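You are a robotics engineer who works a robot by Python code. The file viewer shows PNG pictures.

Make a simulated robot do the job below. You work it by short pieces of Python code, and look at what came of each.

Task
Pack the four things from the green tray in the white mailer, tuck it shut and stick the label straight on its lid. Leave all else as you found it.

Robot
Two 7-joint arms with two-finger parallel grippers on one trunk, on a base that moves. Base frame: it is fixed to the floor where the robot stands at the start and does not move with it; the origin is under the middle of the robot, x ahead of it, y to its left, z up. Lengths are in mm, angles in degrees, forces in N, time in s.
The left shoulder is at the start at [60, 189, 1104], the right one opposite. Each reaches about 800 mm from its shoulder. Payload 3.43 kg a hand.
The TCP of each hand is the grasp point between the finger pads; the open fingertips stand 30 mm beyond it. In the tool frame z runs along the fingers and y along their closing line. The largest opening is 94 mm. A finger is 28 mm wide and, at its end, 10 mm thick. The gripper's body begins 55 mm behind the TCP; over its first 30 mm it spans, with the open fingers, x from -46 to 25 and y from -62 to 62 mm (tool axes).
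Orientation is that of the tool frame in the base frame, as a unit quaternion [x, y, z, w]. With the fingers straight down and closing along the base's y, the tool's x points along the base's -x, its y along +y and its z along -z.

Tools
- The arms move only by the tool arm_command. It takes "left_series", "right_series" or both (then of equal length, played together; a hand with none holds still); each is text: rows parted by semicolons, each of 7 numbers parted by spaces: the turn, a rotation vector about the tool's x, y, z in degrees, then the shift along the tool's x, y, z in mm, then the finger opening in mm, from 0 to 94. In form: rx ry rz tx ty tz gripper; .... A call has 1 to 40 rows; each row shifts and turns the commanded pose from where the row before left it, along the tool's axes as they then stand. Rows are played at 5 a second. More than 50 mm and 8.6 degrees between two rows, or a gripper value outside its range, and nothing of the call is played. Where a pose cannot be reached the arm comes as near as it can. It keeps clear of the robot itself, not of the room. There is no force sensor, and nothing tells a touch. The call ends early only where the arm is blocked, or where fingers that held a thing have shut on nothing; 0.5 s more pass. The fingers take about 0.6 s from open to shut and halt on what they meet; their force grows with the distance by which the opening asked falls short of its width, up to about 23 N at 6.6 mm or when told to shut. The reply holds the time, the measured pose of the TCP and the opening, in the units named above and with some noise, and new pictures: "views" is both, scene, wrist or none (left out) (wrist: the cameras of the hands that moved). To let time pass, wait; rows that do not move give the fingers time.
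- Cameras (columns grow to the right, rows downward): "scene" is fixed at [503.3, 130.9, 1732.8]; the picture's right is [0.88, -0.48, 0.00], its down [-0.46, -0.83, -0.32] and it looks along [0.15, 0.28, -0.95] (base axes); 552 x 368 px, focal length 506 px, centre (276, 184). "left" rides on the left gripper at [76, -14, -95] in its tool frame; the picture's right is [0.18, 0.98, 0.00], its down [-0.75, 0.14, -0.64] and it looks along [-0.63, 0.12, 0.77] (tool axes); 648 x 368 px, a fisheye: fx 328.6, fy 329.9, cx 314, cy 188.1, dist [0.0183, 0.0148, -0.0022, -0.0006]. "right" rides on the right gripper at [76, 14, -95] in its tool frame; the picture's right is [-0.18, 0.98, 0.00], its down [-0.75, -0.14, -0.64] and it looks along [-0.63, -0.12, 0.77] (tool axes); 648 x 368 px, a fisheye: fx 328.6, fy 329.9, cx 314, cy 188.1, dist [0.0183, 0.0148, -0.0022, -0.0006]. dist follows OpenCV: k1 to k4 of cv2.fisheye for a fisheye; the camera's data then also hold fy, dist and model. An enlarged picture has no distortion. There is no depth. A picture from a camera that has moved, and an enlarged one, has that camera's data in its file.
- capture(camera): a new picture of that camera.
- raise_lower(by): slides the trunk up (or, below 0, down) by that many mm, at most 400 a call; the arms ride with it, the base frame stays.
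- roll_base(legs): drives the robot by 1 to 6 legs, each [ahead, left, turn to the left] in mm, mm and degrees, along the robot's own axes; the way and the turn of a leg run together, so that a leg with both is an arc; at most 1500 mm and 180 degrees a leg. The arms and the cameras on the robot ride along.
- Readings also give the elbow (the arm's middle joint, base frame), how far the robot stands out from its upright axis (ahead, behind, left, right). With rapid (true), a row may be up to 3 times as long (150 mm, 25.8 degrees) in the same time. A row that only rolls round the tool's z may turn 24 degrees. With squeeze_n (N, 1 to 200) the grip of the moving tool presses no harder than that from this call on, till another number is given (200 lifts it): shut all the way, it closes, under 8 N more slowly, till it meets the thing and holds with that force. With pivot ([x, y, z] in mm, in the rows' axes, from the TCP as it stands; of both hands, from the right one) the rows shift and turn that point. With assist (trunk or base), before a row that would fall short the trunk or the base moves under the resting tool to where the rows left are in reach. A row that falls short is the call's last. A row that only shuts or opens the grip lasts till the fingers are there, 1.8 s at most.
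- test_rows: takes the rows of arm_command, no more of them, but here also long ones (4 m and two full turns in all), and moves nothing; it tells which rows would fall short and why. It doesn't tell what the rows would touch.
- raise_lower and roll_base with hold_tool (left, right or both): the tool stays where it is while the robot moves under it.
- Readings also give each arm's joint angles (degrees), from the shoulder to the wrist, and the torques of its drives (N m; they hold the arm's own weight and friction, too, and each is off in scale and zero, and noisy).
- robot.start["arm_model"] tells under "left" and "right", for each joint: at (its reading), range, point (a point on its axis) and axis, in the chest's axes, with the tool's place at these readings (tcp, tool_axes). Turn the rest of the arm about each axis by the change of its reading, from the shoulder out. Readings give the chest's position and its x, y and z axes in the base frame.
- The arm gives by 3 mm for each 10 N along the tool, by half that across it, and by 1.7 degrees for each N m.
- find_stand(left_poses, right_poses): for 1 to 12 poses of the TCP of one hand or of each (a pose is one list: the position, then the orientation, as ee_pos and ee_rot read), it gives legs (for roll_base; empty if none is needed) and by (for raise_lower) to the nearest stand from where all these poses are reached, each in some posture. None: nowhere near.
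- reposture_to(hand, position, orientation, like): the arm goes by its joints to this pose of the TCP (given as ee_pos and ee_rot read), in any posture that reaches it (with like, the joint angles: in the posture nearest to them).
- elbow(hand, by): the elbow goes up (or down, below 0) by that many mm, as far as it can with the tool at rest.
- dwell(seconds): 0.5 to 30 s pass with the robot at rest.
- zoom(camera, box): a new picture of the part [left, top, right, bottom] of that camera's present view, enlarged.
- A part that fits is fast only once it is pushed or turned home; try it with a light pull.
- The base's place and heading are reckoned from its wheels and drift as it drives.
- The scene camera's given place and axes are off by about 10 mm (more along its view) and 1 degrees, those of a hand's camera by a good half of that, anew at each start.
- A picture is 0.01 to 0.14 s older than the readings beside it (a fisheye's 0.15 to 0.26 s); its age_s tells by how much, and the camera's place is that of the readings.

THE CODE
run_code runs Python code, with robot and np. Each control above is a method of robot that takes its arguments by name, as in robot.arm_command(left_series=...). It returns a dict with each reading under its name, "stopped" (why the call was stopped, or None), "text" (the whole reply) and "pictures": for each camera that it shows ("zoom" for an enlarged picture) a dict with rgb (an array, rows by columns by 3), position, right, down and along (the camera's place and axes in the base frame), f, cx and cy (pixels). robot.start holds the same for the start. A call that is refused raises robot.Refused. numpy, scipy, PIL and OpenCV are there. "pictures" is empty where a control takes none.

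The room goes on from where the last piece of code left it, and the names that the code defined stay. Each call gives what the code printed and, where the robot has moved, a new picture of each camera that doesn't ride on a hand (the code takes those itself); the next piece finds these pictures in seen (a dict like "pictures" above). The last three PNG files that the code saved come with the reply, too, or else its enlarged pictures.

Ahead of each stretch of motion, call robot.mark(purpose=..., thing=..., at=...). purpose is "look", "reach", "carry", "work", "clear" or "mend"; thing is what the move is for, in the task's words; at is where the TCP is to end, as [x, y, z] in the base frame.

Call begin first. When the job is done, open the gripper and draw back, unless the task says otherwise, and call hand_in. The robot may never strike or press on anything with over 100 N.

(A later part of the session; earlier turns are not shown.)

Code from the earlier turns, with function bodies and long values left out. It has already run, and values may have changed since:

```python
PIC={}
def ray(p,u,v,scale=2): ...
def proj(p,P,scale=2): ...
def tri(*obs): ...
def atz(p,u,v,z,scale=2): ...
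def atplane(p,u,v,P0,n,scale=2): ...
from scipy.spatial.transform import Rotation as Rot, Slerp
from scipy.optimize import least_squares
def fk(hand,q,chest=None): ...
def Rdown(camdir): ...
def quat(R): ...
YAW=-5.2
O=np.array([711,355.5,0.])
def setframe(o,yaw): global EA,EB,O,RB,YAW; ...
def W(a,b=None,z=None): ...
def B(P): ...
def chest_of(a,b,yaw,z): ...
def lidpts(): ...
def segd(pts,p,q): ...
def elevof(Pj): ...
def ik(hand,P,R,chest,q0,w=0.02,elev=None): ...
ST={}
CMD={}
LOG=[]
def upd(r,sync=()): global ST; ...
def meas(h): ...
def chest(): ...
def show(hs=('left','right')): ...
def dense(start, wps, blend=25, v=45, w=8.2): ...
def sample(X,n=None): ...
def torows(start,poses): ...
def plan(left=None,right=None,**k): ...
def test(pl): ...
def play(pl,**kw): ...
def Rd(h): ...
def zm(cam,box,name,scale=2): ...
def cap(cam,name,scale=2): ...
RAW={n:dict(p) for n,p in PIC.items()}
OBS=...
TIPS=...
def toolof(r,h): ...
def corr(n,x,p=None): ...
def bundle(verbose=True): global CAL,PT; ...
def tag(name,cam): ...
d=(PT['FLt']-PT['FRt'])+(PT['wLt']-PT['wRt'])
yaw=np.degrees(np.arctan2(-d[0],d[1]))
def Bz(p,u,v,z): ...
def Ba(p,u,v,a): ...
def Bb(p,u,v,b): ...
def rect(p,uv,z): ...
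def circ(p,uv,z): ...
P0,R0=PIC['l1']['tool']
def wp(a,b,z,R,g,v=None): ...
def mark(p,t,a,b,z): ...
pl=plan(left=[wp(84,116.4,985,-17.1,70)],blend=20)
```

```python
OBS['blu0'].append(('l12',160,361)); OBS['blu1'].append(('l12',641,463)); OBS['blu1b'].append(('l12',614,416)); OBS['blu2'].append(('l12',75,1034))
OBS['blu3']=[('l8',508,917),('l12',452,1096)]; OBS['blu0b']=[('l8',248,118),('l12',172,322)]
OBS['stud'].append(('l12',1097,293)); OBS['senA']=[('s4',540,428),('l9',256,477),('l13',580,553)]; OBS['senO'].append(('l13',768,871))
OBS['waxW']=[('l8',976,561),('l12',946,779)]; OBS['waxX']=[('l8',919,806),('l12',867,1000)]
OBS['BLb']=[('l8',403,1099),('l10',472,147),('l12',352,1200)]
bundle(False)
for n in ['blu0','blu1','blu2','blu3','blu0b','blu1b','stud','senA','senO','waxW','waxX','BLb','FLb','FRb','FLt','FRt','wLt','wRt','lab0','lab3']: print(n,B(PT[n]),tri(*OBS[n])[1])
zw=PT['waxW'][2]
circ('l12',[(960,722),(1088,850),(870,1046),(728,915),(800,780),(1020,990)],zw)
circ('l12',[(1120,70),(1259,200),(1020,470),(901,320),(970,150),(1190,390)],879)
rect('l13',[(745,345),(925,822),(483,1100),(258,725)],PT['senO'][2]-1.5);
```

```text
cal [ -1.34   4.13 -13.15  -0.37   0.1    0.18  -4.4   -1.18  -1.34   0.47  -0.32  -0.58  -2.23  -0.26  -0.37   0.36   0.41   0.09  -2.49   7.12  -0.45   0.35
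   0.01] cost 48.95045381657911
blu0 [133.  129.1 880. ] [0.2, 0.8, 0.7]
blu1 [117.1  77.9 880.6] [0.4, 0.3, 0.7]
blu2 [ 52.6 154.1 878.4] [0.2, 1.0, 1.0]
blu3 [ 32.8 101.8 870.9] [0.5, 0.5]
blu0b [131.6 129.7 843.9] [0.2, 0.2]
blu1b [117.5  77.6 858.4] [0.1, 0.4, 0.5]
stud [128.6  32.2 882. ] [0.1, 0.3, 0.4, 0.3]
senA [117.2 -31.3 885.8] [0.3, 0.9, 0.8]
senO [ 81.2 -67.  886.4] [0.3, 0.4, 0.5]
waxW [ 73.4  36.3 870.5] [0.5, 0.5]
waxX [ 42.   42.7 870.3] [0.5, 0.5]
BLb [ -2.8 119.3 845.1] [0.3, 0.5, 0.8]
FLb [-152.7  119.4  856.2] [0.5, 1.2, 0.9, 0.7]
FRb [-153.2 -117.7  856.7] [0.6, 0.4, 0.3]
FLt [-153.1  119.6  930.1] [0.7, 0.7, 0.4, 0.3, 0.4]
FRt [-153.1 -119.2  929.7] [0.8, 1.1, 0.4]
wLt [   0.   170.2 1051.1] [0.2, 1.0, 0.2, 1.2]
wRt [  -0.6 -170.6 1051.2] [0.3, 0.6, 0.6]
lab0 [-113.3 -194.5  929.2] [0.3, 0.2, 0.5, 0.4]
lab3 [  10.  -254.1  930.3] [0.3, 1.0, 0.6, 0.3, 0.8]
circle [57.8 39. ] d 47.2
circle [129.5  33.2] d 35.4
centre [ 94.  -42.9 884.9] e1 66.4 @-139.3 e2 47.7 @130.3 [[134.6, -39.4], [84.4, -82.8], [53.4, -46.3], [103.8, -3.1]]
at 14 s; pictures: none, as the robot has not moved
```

```python
for n in ['l7','l8','l9','l10','l11','l12','l13']: print(n,RAW[n]['position'],RAW[n]['along'])
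def station(n):
    p=RAW[n]; return None if p['cam']=='scene' or 'tool' not in p else (p['cam'],)+tuple(p['tool'][0].round(0))
SE={}
def corr2(n,x,e=None):
    p=corr(n,x)
    if e is not None:
        Z=Rot.from_rotvec(np.radians(e[3:])).as_matrix(); c=p['tool'][0]
        p['position']=Z@(p['position']-c)+c+e[:3]
        for k in ('right','down','along'): p[k]=Z@p[k]
        p['tool']=(c+e[:3],Z@p['tool'][1])
    return p
SAMEZ=[['blu0','blu1','blu2','blu3'],['FLb','FRb','BLb','batb'],['blu0b','blu1b'],['FLt','FRt','notchL','notchR'],['senA','senO'],['bat0','bat1','bat2','bat3']]
def bundle(verbose=True):
    global CAL,PT,SE
    names=list(OBS); used={o[0] for n in names for o in OBS[n]}|{t[0] for t in TIPS}
    sts=sorted({station(n) for n in used}-{None}); k=23+6*len(sts)
    x0=np.concatenate([CAL,np.zeros(k-23)]+[tri(*OBS[n])[0] for n in names])
    def loc(o):
        p=RAW[o[0]]; d=ray(p,o[1],o[2])[1]; return np.linalg.solve(np.stack([p['right'],p['down'],p['along']],1),d)
    G={u:([i for i,n in enumerate(names) for o in OBS[n] if o[0]==u],np.array([loc(o) for n in names for o in OBS[n] if o[0]==u])) for u in used}
    LT=[loc(t) for t in TIPS]
    def f(x):
        E=x[23:k].reshape(-1,6); X=x[k:].reshape(-1,3); r=[]
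        C={n:corr2(n,x,E[sts.index(station(n))] if station(n) else None) for n in used}
        for u in sorted(used):
            if G[u][0]:
                p=C[u]; r.append(np.cross((X[G[u][0]]-p['position'])@np.stack([p['right'],p['down'],p['along']],1),G[u][1]).ravel()/0.5)
        for t,d in zip(TIPS,LT):
            p=C[t[0]]; P,R=p['tool']; v=P+R@np.array([t[3]*(13.5+x[21]),t[4]/2,30+x[22]])-p['position']
            r.append(np.cross([v@p['right'],v@p['down'],v@p['along']],d)/0.5)
        r.append(x[:23]/np.array([8,8,12,.8,.8,.8]+[4,4,6,.5,.5,.5]*2+[6,6,.6,1,.5])); r.append((E/np.array([.7,.7,.7,.15,.15,.15])).ravel())
        for g in SAMEZ:
            z=X[[names.index(n) for n in g],2]; r.append((z-z.mean())/0.5)
        return np.concatenate(r)
    s=least_squares(f,x0,loss='soft_l1',f_scale=2,max_nfev=25); CAL=s.x[:23]; PT={n:s.x[k+3*i:k+3+3*i] for i,n in enumerate(names)}
    SE={st:s.x[23+6*i:29+6*i] for i,st in enumerate(sts)}
    for n in RAW: PIC[n]=corr2(n,CAL,SE.get(station(n)))
    print('cal',CAL.round(2),'cost',s.cost)
    for st in SE: print(st[0],np.array(st[1:]),SE[st].round(2))
bundle()
for n in ['blu0','blu1','blu2','blu3','blu0b','blu1b','stud','senA','senO','waxW','waxX','BLb','FLb','FRb','FLt','FRt','wLt','wRt','lab0','lab3']: print(n,B(PT[n]),tri(*OBS[n])[1])
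zw=PT['waxW'][2]
circ('l12',[(960,722),(1088,850),(870,1046),(728,915),(800,780),(1020,990)],zw)
rect('l13',[(745,345),(925,822),(483,1100),(258,725)],PT['senO'][2]-1.5);
```

```text
l7 [ 887.6  445.  1297.2] [-0.6249  0.1347 -0.769 ]
l8 [ 887.6  445.  1297.2] [-0.6249  0.1347 -0.769 ]
l9 [ 887.6  445.  1297.2] [-0.6249  0.1347 -0.769 ]
l10 [ 887.6  445.  1297.2] [-0.6249  0.1347 -0.769 ]
l11 [ 877.   435.  1079.2] [-0.6318  0.1335 -0.7636]
l12 [ 877.   435.  1079.2] [-0.6318  0.1335 -0.7636]
l13 [ 877.   435.  1079.2] [-0.6318  0.1335 -0.7636]
cal [ -0.35   6.6  -14.11  -0.25   0.01   0.03  -4.53  -1.68  -0.88   0.23  -0.24  -0.59  -1.99  -0.73  -0.24   0.22   0.36   0.06  -2.98   4.35  -0.29   0.31
  -0.01] cost 54.40528291399582
left [ 363.  451. 1312.] [ 0.02  0.11 -0.23 -0.    0.1   0.03]
left [ 363.  452. 1032.] [-0.13 -0.52 -0.13 -0.01 -0.03 -0.08]
left [800. 453. 985.] [0.02 0.76 2.38 0.07 0.07 0.08]
left [ 812.  461. 1203.] [ 0.53 -0.29 -0.94  0.04 -0.06  0.08]
right [ 346.   58. 1034.] [-0.13 -0.2  -0.02  0.01 -0.12 -0.03]
right [ 347.   58. 1315.] [ 0.2   0.72 -0.27  0.06  0.04  0.01]
right [ 571.  -58. 1200.] [-0.46 -0.41  0.19 -0.    0.08  0.02]
blu0 [132.1 129.6 880.2] [0.3, 0.2, 0.1]
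blu1 [116.3  78.3 880.3] [0.3, 0.2, 0.2]
blu2 [ 51.6 154.4 879.8] [0.4, 0.1, 0.3]
blu3 [ 35.8 102.4 880. ] [0.1, 0.1]
blu0b [132.3 129.5 858.9] [0.1, 0.1]
blu1b [116.7  78.  858.9] [0.0, 0.1, 0.1]
stud [128.   32.5 882.3] [0.2, 0.2, 0.4, 0.2]
senA [116.7 -31.  886.5] [0.2, 0.4, 0.3]
senO [ 80.8 -66.9 886.8] [0.4, 0.4, 0.7]
waxW [ 73.9  37.6 874.8] [0.0, 0.0]
waxX [ 43.1  44.  875.5] [0.0, 0.0]
BLb [  1.3 119.2 856. ] [0.0, 0.2, 0.3]
FLb [-153.1  118.7  856. ] [0.4, 0.4, 0.3, 0.3]
FRb [-153.4 -118.8  856.5] [0.4, 0.2, 0.3]
FLt [-153.8  119.2  929.8] [0.5, 0.5, 0.2, 0.1, 0.3]
FRt [-153.5 -120.4  929.8] [0.4, 0.7, 0.4]
wLt [  -0.5  170.5 1050.5] [0.4, 0.7, 0.3, 0.4]
wRt [  -0.4 -170.9 1050.2] [0.1, 0.2, 0.3]
lab0 [-113.6 -195.4  929.5] [0.2, 0.3, 0.2, 0.2]
lab3 [  10.1 -254.6  930.1] [0.4, 0.2, 0.3, 0.2, 0.2]
circle [58.1 40.5] d 46.7
centre [ 92.9 -43.2 885.3] e1 67.1 @-139.1 e2 48.1 @130.8 [[133.9, -39.4], [83.4, -83.4], [51.8, -46.9], [102.6, -3.0]]
at 14 s; pictures: none, as the robot has not moved
```

```python
def boxpts(x,y,z,d=7):
    g=[np.linspace(a,b,max(2,int(abs(b-a)/d)+1)) for a,b in (x,y,z)]; P=np.stack(np.meshgrid(*g),-1).reshape(-1,3)
    m=np.zeros(len(P),bool)
    for i,r in enumerate((x,y,z)): m|=np.isclose(P[:,i],r[0])|np.isclose(P[:,i],r[1])
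    return P[m]
def handparts(h,g):
    s=-1 if h=='left' else 1; D={}
    for n,k in (('f+',1),('f-',-1)):
        D[n]=np.vstack([boxpts((-14,14),(k*g/2,k*(g/2+10)),(10,30),4),boxpts((-14,14),(k*g/2,k*(g/2+14)),(-32,10),5),boxpts((-16,16),(k*(g/2-1),k*(g/2+16)),(-55,-32))])
    D['body']=boxpts((-26,26),(-54,54),(-110,-55)); D['blk']=boxpts((-50,-26),(-18,18),(-110,-70))
    D['cam']=np.vstack([boxpts((66,104),(s*14-16,s*14+16),(-130,-86)),boxpts((30,80),(s*8-8,s*8+8),(-135,-115))])
    D['wrist']=np.array([[41*np.cos(t),41*np.sin(t),z] for t in np.linspace(0,6.28,30) for z in np.linspace(-240,-110,14)])
    return D
def sdbox(P,lo,hi):
    c=(np.array(lo)+hi)/2; q=np.abs(P-c)-(np.array(hi)-lo)/2
    return np.linalg.norm(np.maximum(q,0),axis=1)+np.minimum(q.max(1),0)
OBST={'lid':([0,-109,856],[3,109,1149]),'wings':([0,-172,935],[3,172,1075]),'wallL':([-153,111,856],[3,120,931]),'wallR':([-153,-120,856],[3,-111,931]),'front':([-153.5,-120,856],[-150,120,931])}
def clear(h,poses,item=None,obst=None):
    best={}; prev=CMD[h]
    for i,p in enumerate(poses):
        sl=Slerp([0,1],Rot.from_matrix([prev[1],p[1]]))
        for s in (.25,.5,.75,1):
            P=prev[0]+(p[0]-prev[0])*s; R=sl(s).as_matrix(); D=handparts(h,p[2] if item is None else item[1][1]*2)
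            if item is not None: D['item']=boxpts(*item)
            for n,X in D.items():
                Y=(X@R.T+P-O)@RB
                for o,(lo,hi) in (obst or OBST).items():
                    d=sdbox(Y,lo,hi).min()
                    if o not in best or d<best[o][0]: best[o]=(round(d,1),n,i)
        prev=p
    print('clear',best)
play(plan(left=[wp(84,116,893,-17.1,70,30)],blend=15))
def grip(h,g,**k): return play({h:[[CMD[h][0],CMD[h][1],g]]},**k)
grip('left',40,squeeze_n=15)
pl=plan(left=[wp(84,112,1020,-22,40),wp(70,90,1200,-65,40),wp(-50,52,1200,-88,40),wp(-66,43,1060,-90,40),wp(-62,42,930,-90,40),wp(-62,42,894.5,-90,40,18)],blend=25)
clear('left',pl['left'],((-42,42),(-27,27),(13,34))); test(pl); cap('left','l14',1);
```

```text
t 15.9 stopped None base [332.7, 295.5, -5.7] chest [-364.   -81.7 1383.1]
left B [ 82.2 115.  893.5] err [-1.8 -1.   0.5] [-0.1 -0.1 -0.3] open 70.6 q [1.6, 70.9, 36.8, 59.0, 0.3, 13.1, 161.2] elev 77 tq [0.17, -14.57, -5.44, -1.62, 0.04, -0.12, 0.08]
t 17.0 stopped None base [332.7, 295.5, -5.7] chest [-363.7  -81.2 1383.7]
left B [ 83.4 114.6 894.4] err [-0.6 -1.4  1.4] [-0.1  0.  -0.3] open 54.1 q [1.5, 70.9, 36.8, 59.0, 0.2, 13.2, 161.4] elev 77 tq [0.33, -13.33, -4.64, -1.2, -0.15, 0.01, 0.09]
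clear {'lid': (np.float64(7.8), 'body', 14), 'wings': (np.float64(8.0), 'body', 20), 'wallL': (np.float64(26.7), 'item', 17), 'wallR': (np.float64(69.7), 'cam', 20), 'front': (np.float64(38.7), 'body', 20)}
21 rows: every row is in reach
at 17 s; pictures: scene, l14.png
```

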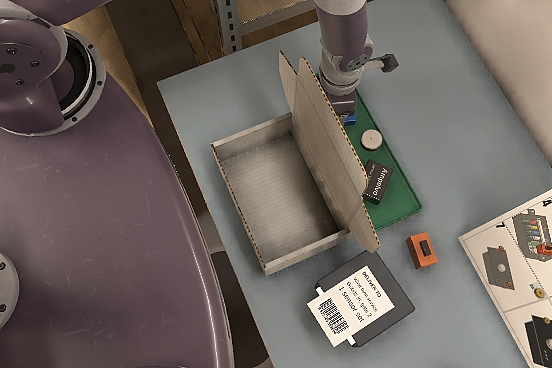

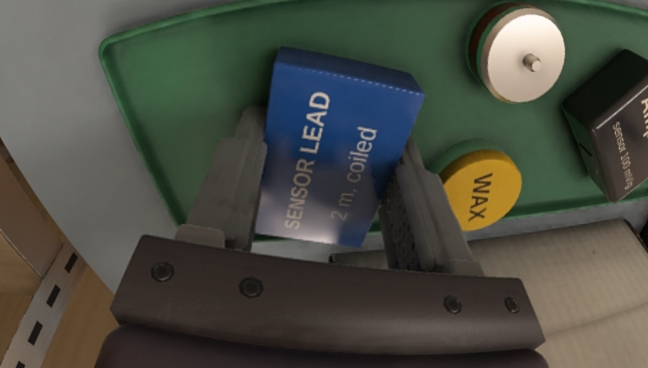

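```python
P,R=PIC['l11']['tool']
print([((atplane('l11',u,v,P+R@np.array([25,0,0]),R[:,0])-P)@R).round(1) for u,v in [(287,472),(1040,560),(222,615),(1090,680)]])
mark('carry','blue lead pack',-58,42,894)
pl=plan(left=[wp(84,112,1020,-22,40),wp(78,92,1200,-65,40),wp(-68,52,1200,-88,40),wp(-70,43,1060,-90,40),wp(-59,42,930,-90,40),wp(-59,42,894,-90,40,18)],blend=25)
clear('left',pl['left'],((-42,42),(-27,27),(13,34))); play(pl); cap('left','l15');
```

```text
[array([ 25. , -44.1, -53.2]), array([ 25. ,  47.2, -53. ]), array([ 25. , -44.4, -70.8]), array([ 25. ,  47.3, -70.8])]
clear {'lid': (np.float64(5.0), 'body', 18), 'wings': (np.float64(5.0), 'body', 18), 'wallL': (np.float64(26.8), 'item', 17), 'wallR': (np.float64(69.3), 'cam', 20), 'front': (np.float64(41.1), 'body', 20)}
t 22.3 stopped None base [332.7, 295.5, -5.7] chest [-363.7  -81.5 1380.9]
left B [-59.   41.2 893.1] err [-0.  -0.8 -0.9] [-0.2 -0.1  0.3] open 53.7 q [-14.3, 56.0, 59.3, 73.7, -1.6, -9.0, 106.5] elev 99 tq [-0.43, -12.38, -3.93, -0.32, 0.08, 0.02, 0.02]
at 22 s; pictures: scene, l15.png
```

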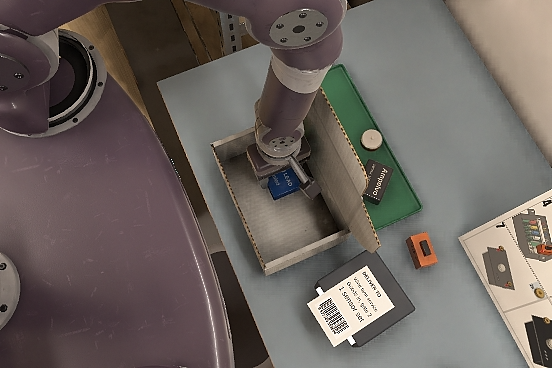

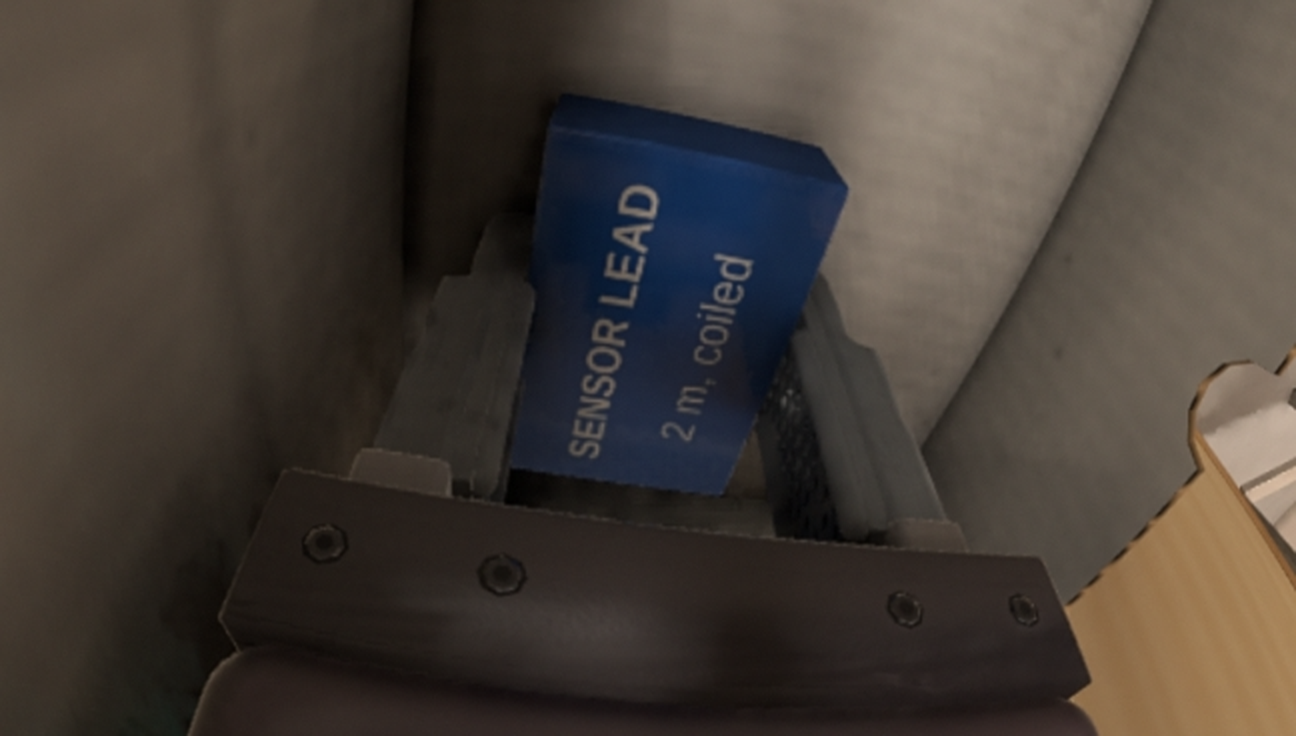

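```python
_hp=handparts
def handparts(h,g):
    D=_hp(h,g); D['body']=boxpts((-26,26),(-49,49),(-110,-54)); return D
mark('clear','blue lead pack',-66,42,1000)
grip('left',64)
mark('reach','sensor case in the green tray',95,-41.5,894)
pl=plan(left=[wp(-59,42,935,-90,64,30),wp(-68,36,1060,-90,66),wp(-64,15,1196,-95,66),wp(85,-30,1196,-118,66),wp(101,-39,1090,-136,66),wp(95,-41.5,960,-139,66)],blend=25)
clear('left',pl['left']); test(pl); play(pl); cap('left','l16');
```

```text
t 22.9 stopped None base [332.7, 295.5, -5.7] chest [-363.7  -81.7 1380.9]
left B [-58.9  40.9 893.5] err [ 0.1 -1.1 -0.5] [-0.2  0.2 -0.3] open 63.7 q [-14.4, 55.9, 59.2, 73.7, -1.5, -8.9, 105.9] elev 99 tq [0.11, -12.5, -3.89, -0.19, -0.01, 0.03, 0.09]
clear {'lid': (np.float64(10.0), 'body', 0), 'wings': (np.float64(10.0), 'body', 0), 'wallL': (np.float64(40.6), 'blk', 0), 'wallR': (np.float64(71.3), 'cam', 0), 'front': (np.float64(43.0), 'f+', 0)}
18 rows: every row is in reach
t 27.1 stopped None base [332.7, 295.5, -5.7] chest [-363.3  -82.3 1384.2]
left B [ 94.4 -41.9 961.4] err [-0.6 -0.4  1.4] [-0.1  0.2 -0. ] open 67.2 q [-20.2, 62.8, 33.6, 62.4, 0.5, 21.3, 61.1] elev 69 tq [0.27, -17.24, -7.33, -2.22, 0.08, -0.02, 0.04]
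at 27 s; pictures: scene, l16.png
```

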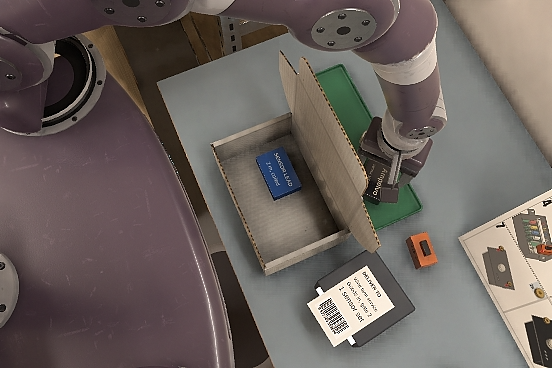

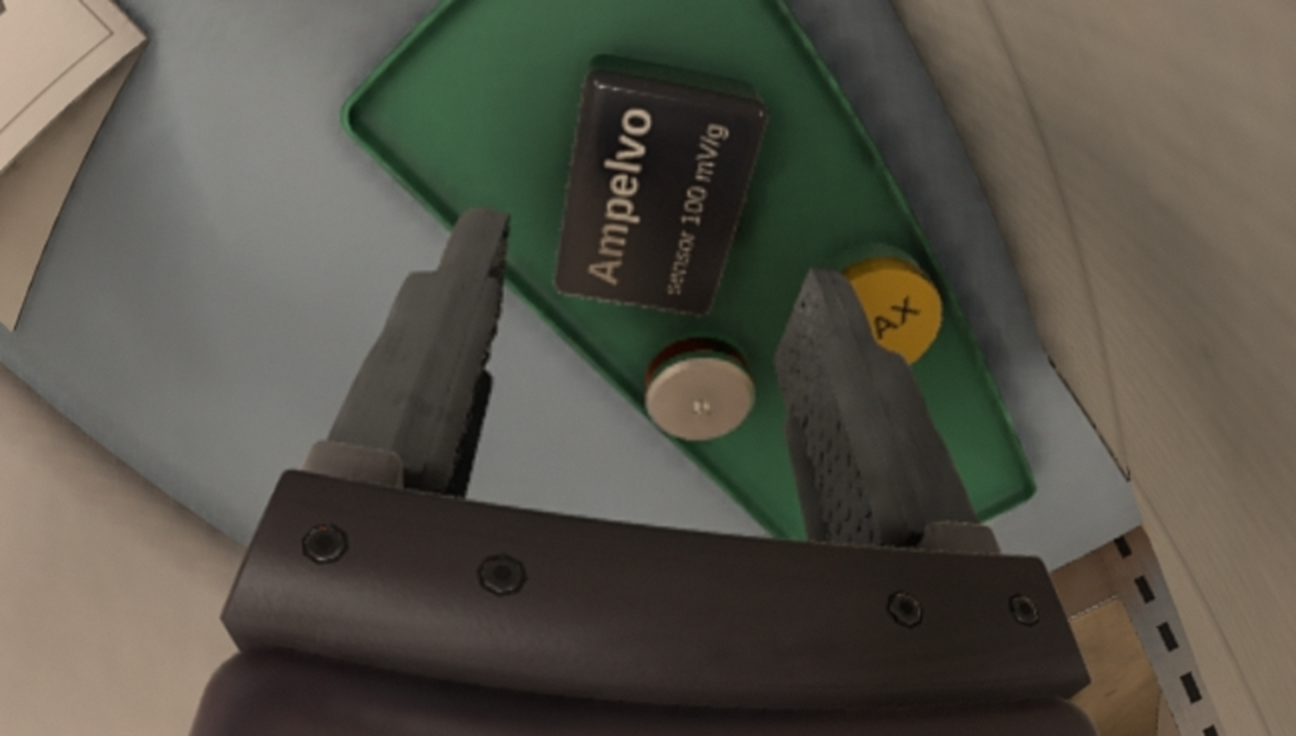

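```python
c=rect('l16',[(586,68),(770,101),(711,317),(554,292)],885)
print(B(tri(*OBS['stud'],('l16',701,409))[0]),tri(*OBS['stud'],('l16',701,409))[1])
m=c.mean(0); assert np.hypot(m[0]-93,m[1]+43)<4
pl=plan(left=[wp(94.5,-41,894,-139,66,28)],blend=12); clear('left',pl['left']); play(pl)
grip('left',36); cap('left','l17',1);
```

```text
centre [ 94.9 -42.5 885. ] e1 49.1 @132.1 e2 70.0 @42.3 [[85.5, -84.0], [52.5, -48.2], [104.4, -0.4], [137.2, -37.5]]
[128.3  32.5 882.6] [0.4, 0.4, 0.6, 0.5, 1.6]
clear {'lid': (np.float64(11.7), 'cam', 2), 'wings': (np.float64(11.7), 'cam', 2), 'wallL': (np.float64(126.6), 'f+', 2), 'wallR': (np.float64(50.5), 'cam', 2), 'front': (np.float64(171.8), 'cam', 2)}
t 28.1 stopped None base [332.7, 295.5, -5.7] chest [-363.5  -82.2 1384.3]
left B [ 94.1 -40.9 895.1] err [-0.4  0.1  1.1] [-0.1  0.2  0.1] open 67.2 q [-20.0, 77.2, 30.2, 51.9, 0.5, 20.8, 61.0] elev 69 tq [0.15, -16.86, -6.4, -2.16, -0.01, 0.07, 0.09]
t 29.0 stopped None base [332.7, 295.5, -5.7] chest [-363.4  -82.4 1384.3]
left B [ 94.4 -41.1 895.3] err [-0.1 -0.1  1.3] [-0.1  0.2  0.1] open 53.9 q [-20.1, 77.2, 30.1, 51.9, 0.4, 20.9, 61.1] elev 69 tq [0.5, -16.79, -6.49, -2.16, 0.08, -0.08, 0.0]
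at 29 s; pictures: scene, l17.png
```

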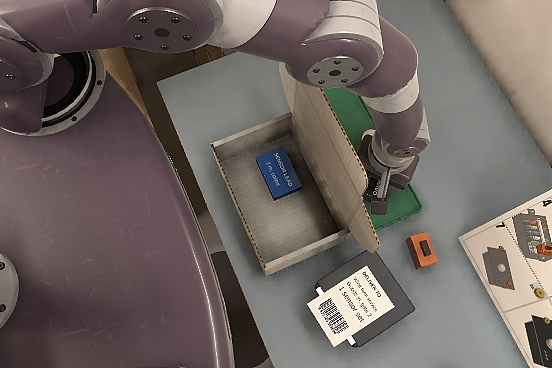

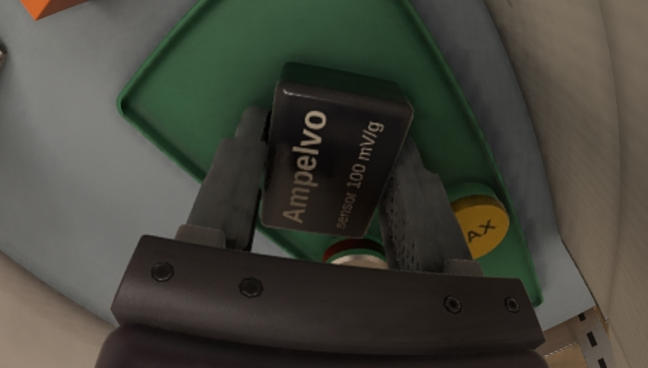

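```python
OBST['blue']=([-86,-2,859],[-32,83,881])
mark('carry','sensor case',-56,-45,895)
pl=plan(left=[wp(98,-41,960,-137,36),wp(88,-42,1202,-110,36),wp(-68,-46,1202,-92,36),wp(-68,-46,1060,-90,36),wp(-56,-45,932,-90,36),wp(-56,-45,895.5,-90,36,18)],blend=25)
clear('left',pl['left'],((-36,36),(-27,27),(8,36))); play(pl); cap('left','l18',1);
```

```text
clear {'lid': (np.float64(7.0), 'body', 19), 'wings': (np.float64(7.0), 'body', 19), 'wallL': (np.float64(111.5), 'blk', 19), 'wallR': (np.float64(29.7), 'item', 16), 'front': (np.float64(48.7), 'body', 19), 'blue': (np.float64(7.0), 'item', 19)}
STOPPED stopped in row 5 (left hand): the held thing left the tool; the commanded pose is now the measured one
t 30.2 stopped stopped in row 5 (left hand): the held thing left the tool; the commanded pose is now the measured one base [332.7, 295.5, -5.7] chest [-363.   -82.7 1383.7]
left B [  94.5  -41.  1047.8] err [150.5   4.  152.3] [  0.1  -0.6 -37.4] open 36.1 q [-20.2, 46.3, 35.1, 73.7, -0.2, 24.2, 73.3] elev 65 tq [-0.52, -15.42, -7.97, -2.7, -0.03, -0.01, 0.04]
at 30 s; pictures: scene, l18.png
```

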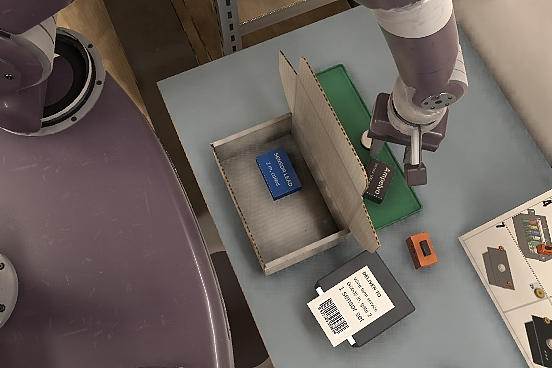

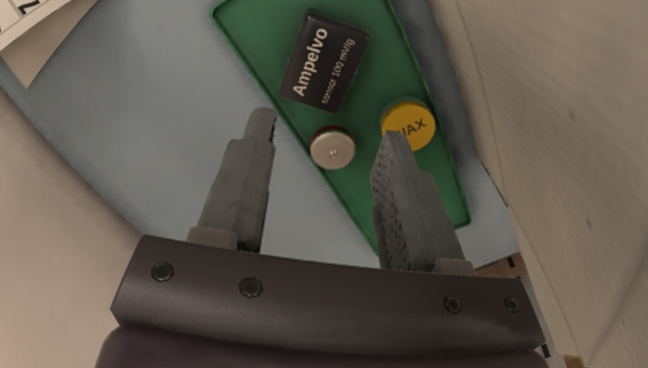

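```python
zm('left',[260,0,440,180],'l19'); zm('scene',[310,110,460,210],'s7'); print(LOG[-2]['text'])
```

```text
l19 3.05 times; it has an f, cx and cy of its own 1003.7 190.5 672.5 (648, 648, 3)
s7 3.68 times; it has an f, cx and cy of its own 1860.4 -125.1 272.3 (368, 552, 3)
time: 30.2
left_ee_pos: [795.8, 294.8, 1047.8]
left_ee_rot: [-0.402, 0.916, -0.003, 0.004]
left_opening: 36.1
left_joint angles: [-20.2, 46.3, 35.1, 73.7, -0.2, 24.2, 73.3]
left_joint torques: [-0.52, -15.42, -7.97, -2.7, -0.03, -0.01, 0.04]
left_elbow: [662.0, 356.5, 1484.1]
right_ee_pos: [569.3, -58.8, 1200.0]
right_ee_rot: [0.049, 0.999, -0.001, -0.001]
right_opening: 93.9
right_joint angles: [34.1, 2.0, 35.2, 123.5, -0.2, 19.4, -33.9]
right_joint torques: [-1.26, -8.37, -7.1, -2.64, 0.06, 0.07, 0.1]
right_elbow: [475.2, 21.1, 1649.5]
left joints allow a turn about the tool's z of: [240.0, -100.0]
trunk travel left (down, up): [-958.0, 32.0]
robot x, y, heading: [332.7, 295.5, -5.7]
stands out: [512.0, 262.0, 272.0, 393.0]
chest position: [336.4, 294.8, 1383.7]
chest axes: [[0.9953, -0.0969, -0.0007], [0.0969, 0.9953, 0.0008], [0.0007, -0.0009, 1.0]]
stopped in row 5 (left hand): the held thing left the tool; the commanded pose is now the measured one
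at 30 s; pictures: l19.png, s7.png
```

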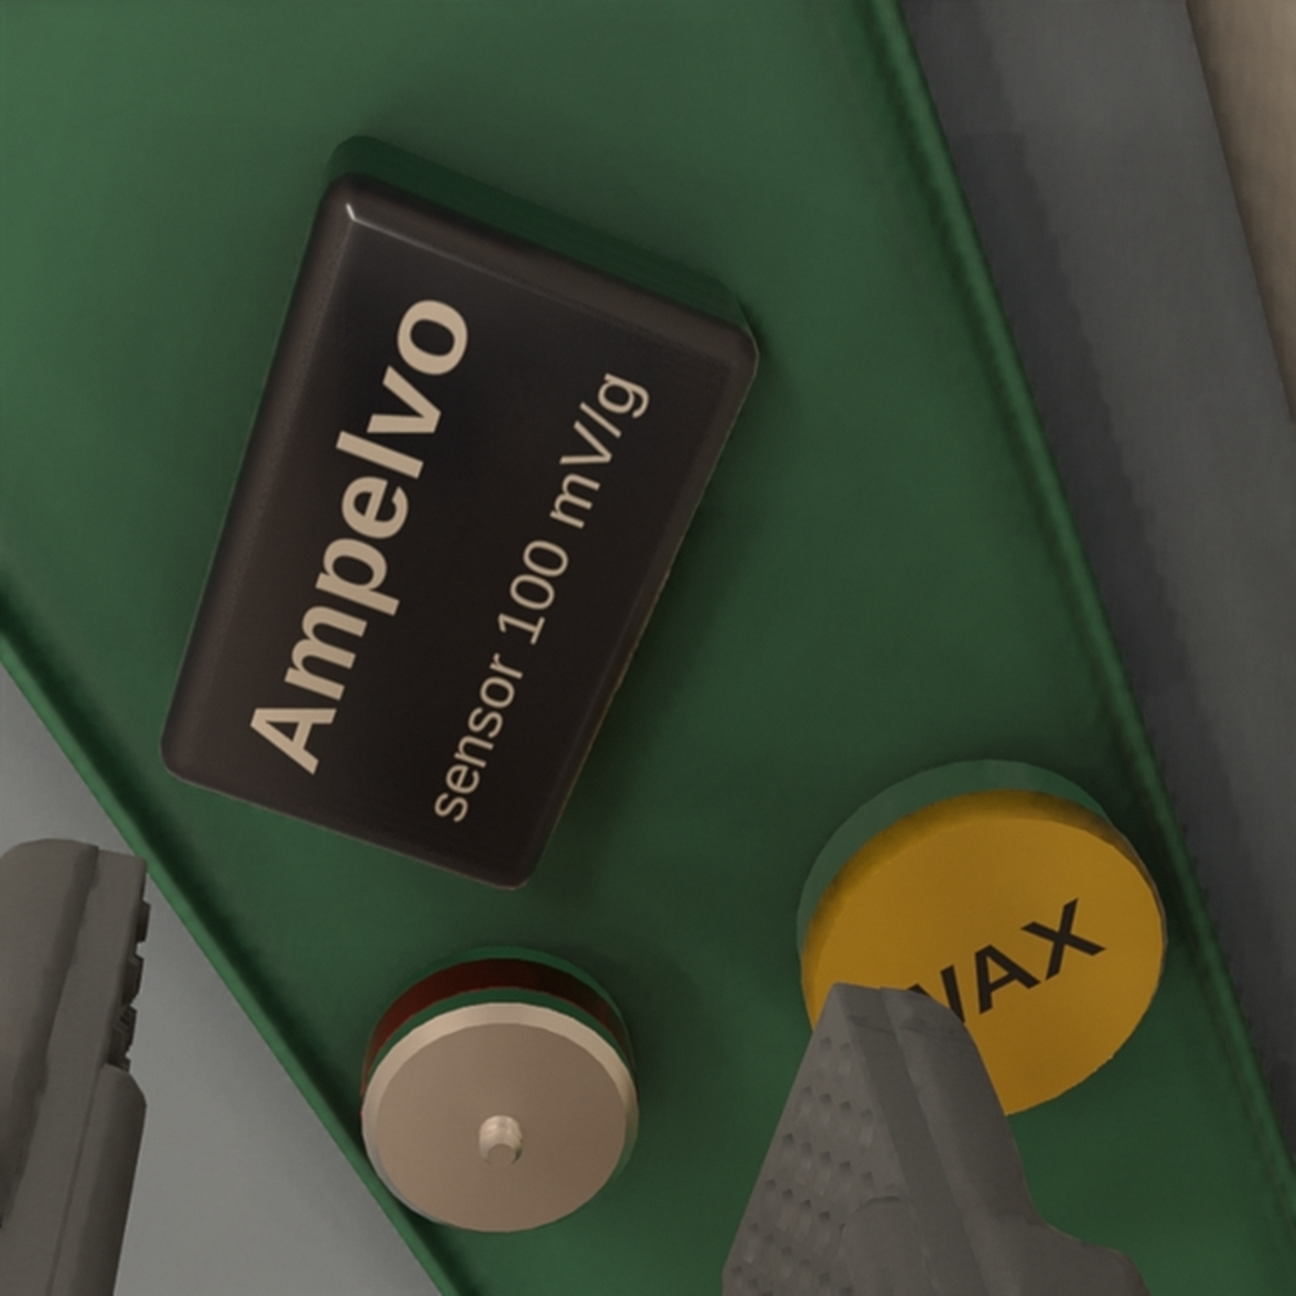

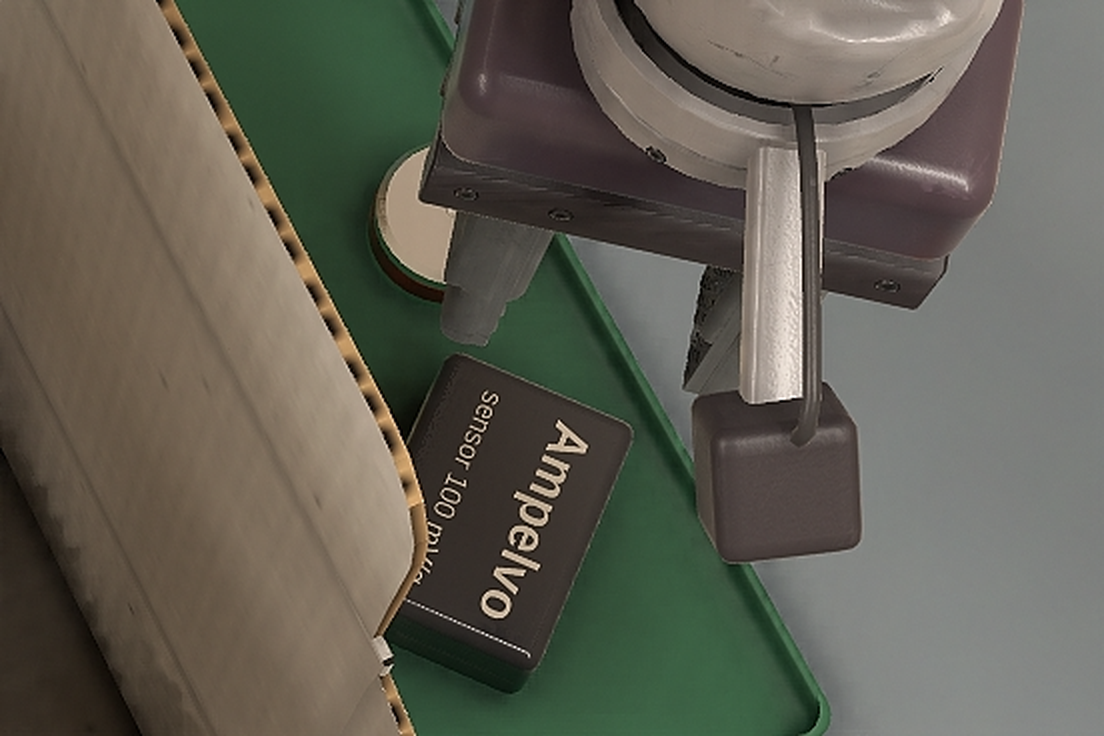

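```python
c=rect('l19',[(333,170),(770,338),(522,897),(150,768)],884.5); m=c.mean(0)
c2=rect('s7',[(450,349),(638,423),(534,676),(350,590)],884.5)
e=(c[3]-c[0]+c[2]-c[1]); hd=np.degrees(np.arctan2(e[1],e[0]))-180; print(hd)
mark('mend','sensor case',m[0],m[1],892)
pl=plan(left=[wp(m[0],m[1],950,hd,68),wp(m[0],m[1],892,hd,68,25)],blend=15); clear('left',pl['left']); play(pl)
grip('left',0,squeeze_n=20); cap('left','l20'); r=robot.dwell(seconds=0.5); upd(r); print(ST['left_opening'])
```

```text
centre [ 98.9 -34.4 884.5] e1 54.6 @134.2 e2 76.7 @43.6 [[90.3, -80.1], [51.9, -41.6], [107.8, 11.9], [145.5, -27.9]]
centre [ 97.2 -44.4 884.5] e1 48.7 @-48.7 e2 70.0 @-138.1 [[106.5, -3.0], [140.0, -39.0], [86.6, -86.3], [55.8, -49.2]]
-136.42681388491826
clear {'lid': (np.float64(19.1), 'cam', 3), 'wings': (np.float64(19.1), 'cam', 3), 'wallL': (np.float64(122.3), 'f+', 5), 'wallR': (np.float64(51.1), 'cam', 5), 'front': (np.float64(178.4), 'cam', 5), 'blue': (np.float64(88.0), 'f+', 5)}
t 31.9 stopped None base [332.7, 295.5, -5.7] chest [-363.5  -82.9 1383.9]
left B [ 99.8 -35.5 893.8] err [ 0.9 -1.1  1.8] [0.  0.  0.2] open 67.4 q [-19.0, 77.8, 29.8, 51.1, 0.1, 21.3, 62.9] elev 69 tq [0.76, -13.83, -5.81, -2.29, -0.07, -0.11, -0.04]
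t 33.0 stopped None base [332.7, 295.5, -5.7] chest [-363.1  -82.5 1383.8]
left B [100.  -35.4 893.8] err [ 1.1 -1.   1.8] [-0.1 -0.   0.1] open 54.2 q [-19.0, 77.7, 29.8, 51.2, 0.0, 21.3, 62.9] elev 69 tq [-0.22, -13.4, -4.66, -1.64, 0.07, -0.2, 0.04]
54.2
at 34 s; pictures: scene, l20.png
```

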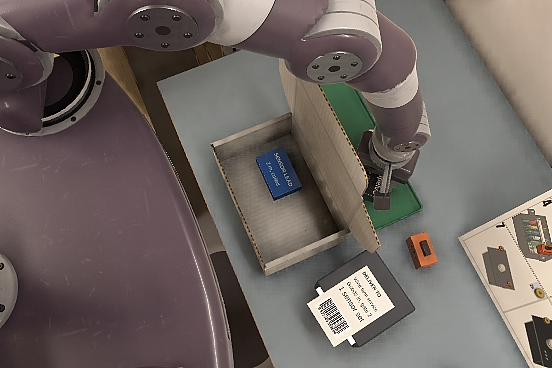

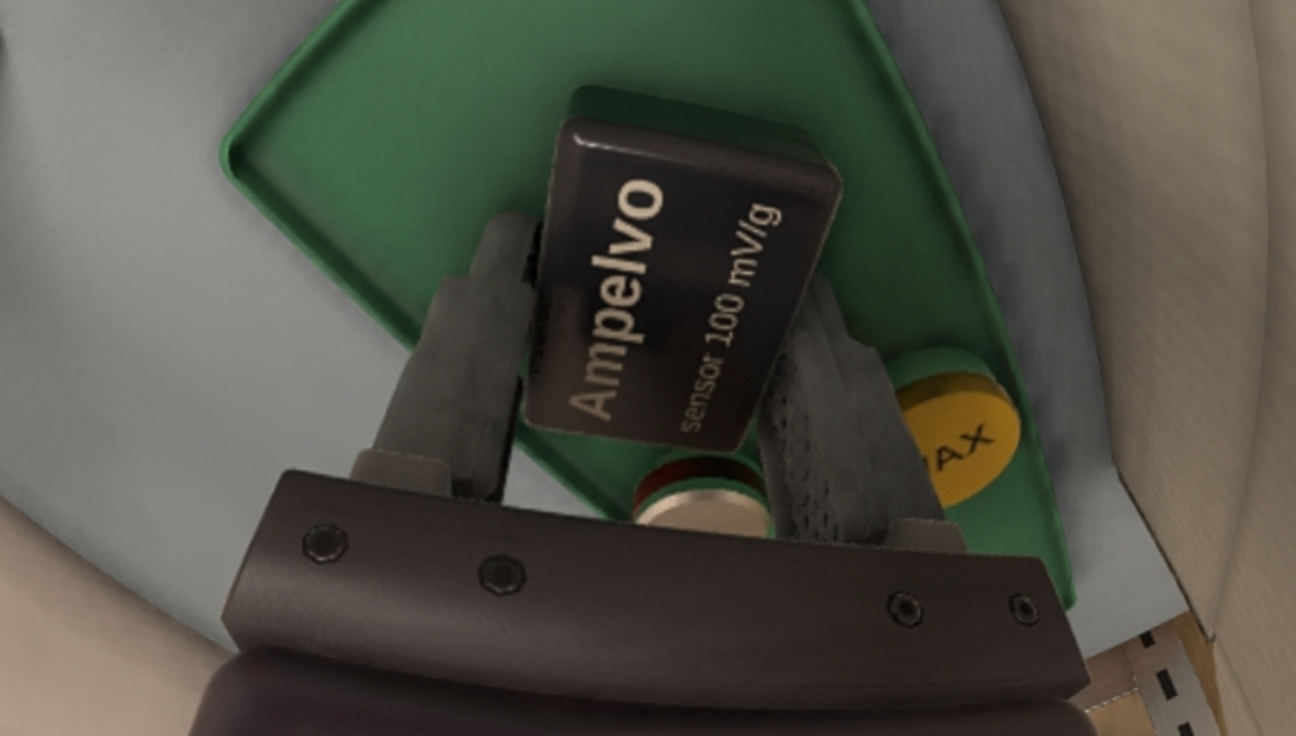

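```python
zm('left',[225,90,325,230],'l21'); zm('left',[350,90,450,230],'l22'); zm('right',[500,85,590,150],'r9');
```

```text
l21 4.44 times; it has an f, cx and cy of its own 1460.6 507.2 457.3 (648, 648, 3)
l22 4.30 times; it has an f, cx and cy of its own 1412.3 -72.4 457.3 (648, 648, 3)
r9 3.99 times; it has an f, cx and cy of its own 1310.2 -829.1 683.3 (648, 648, 3)
at 34 s; pictures: l21.png, l22.png, r9.png
```

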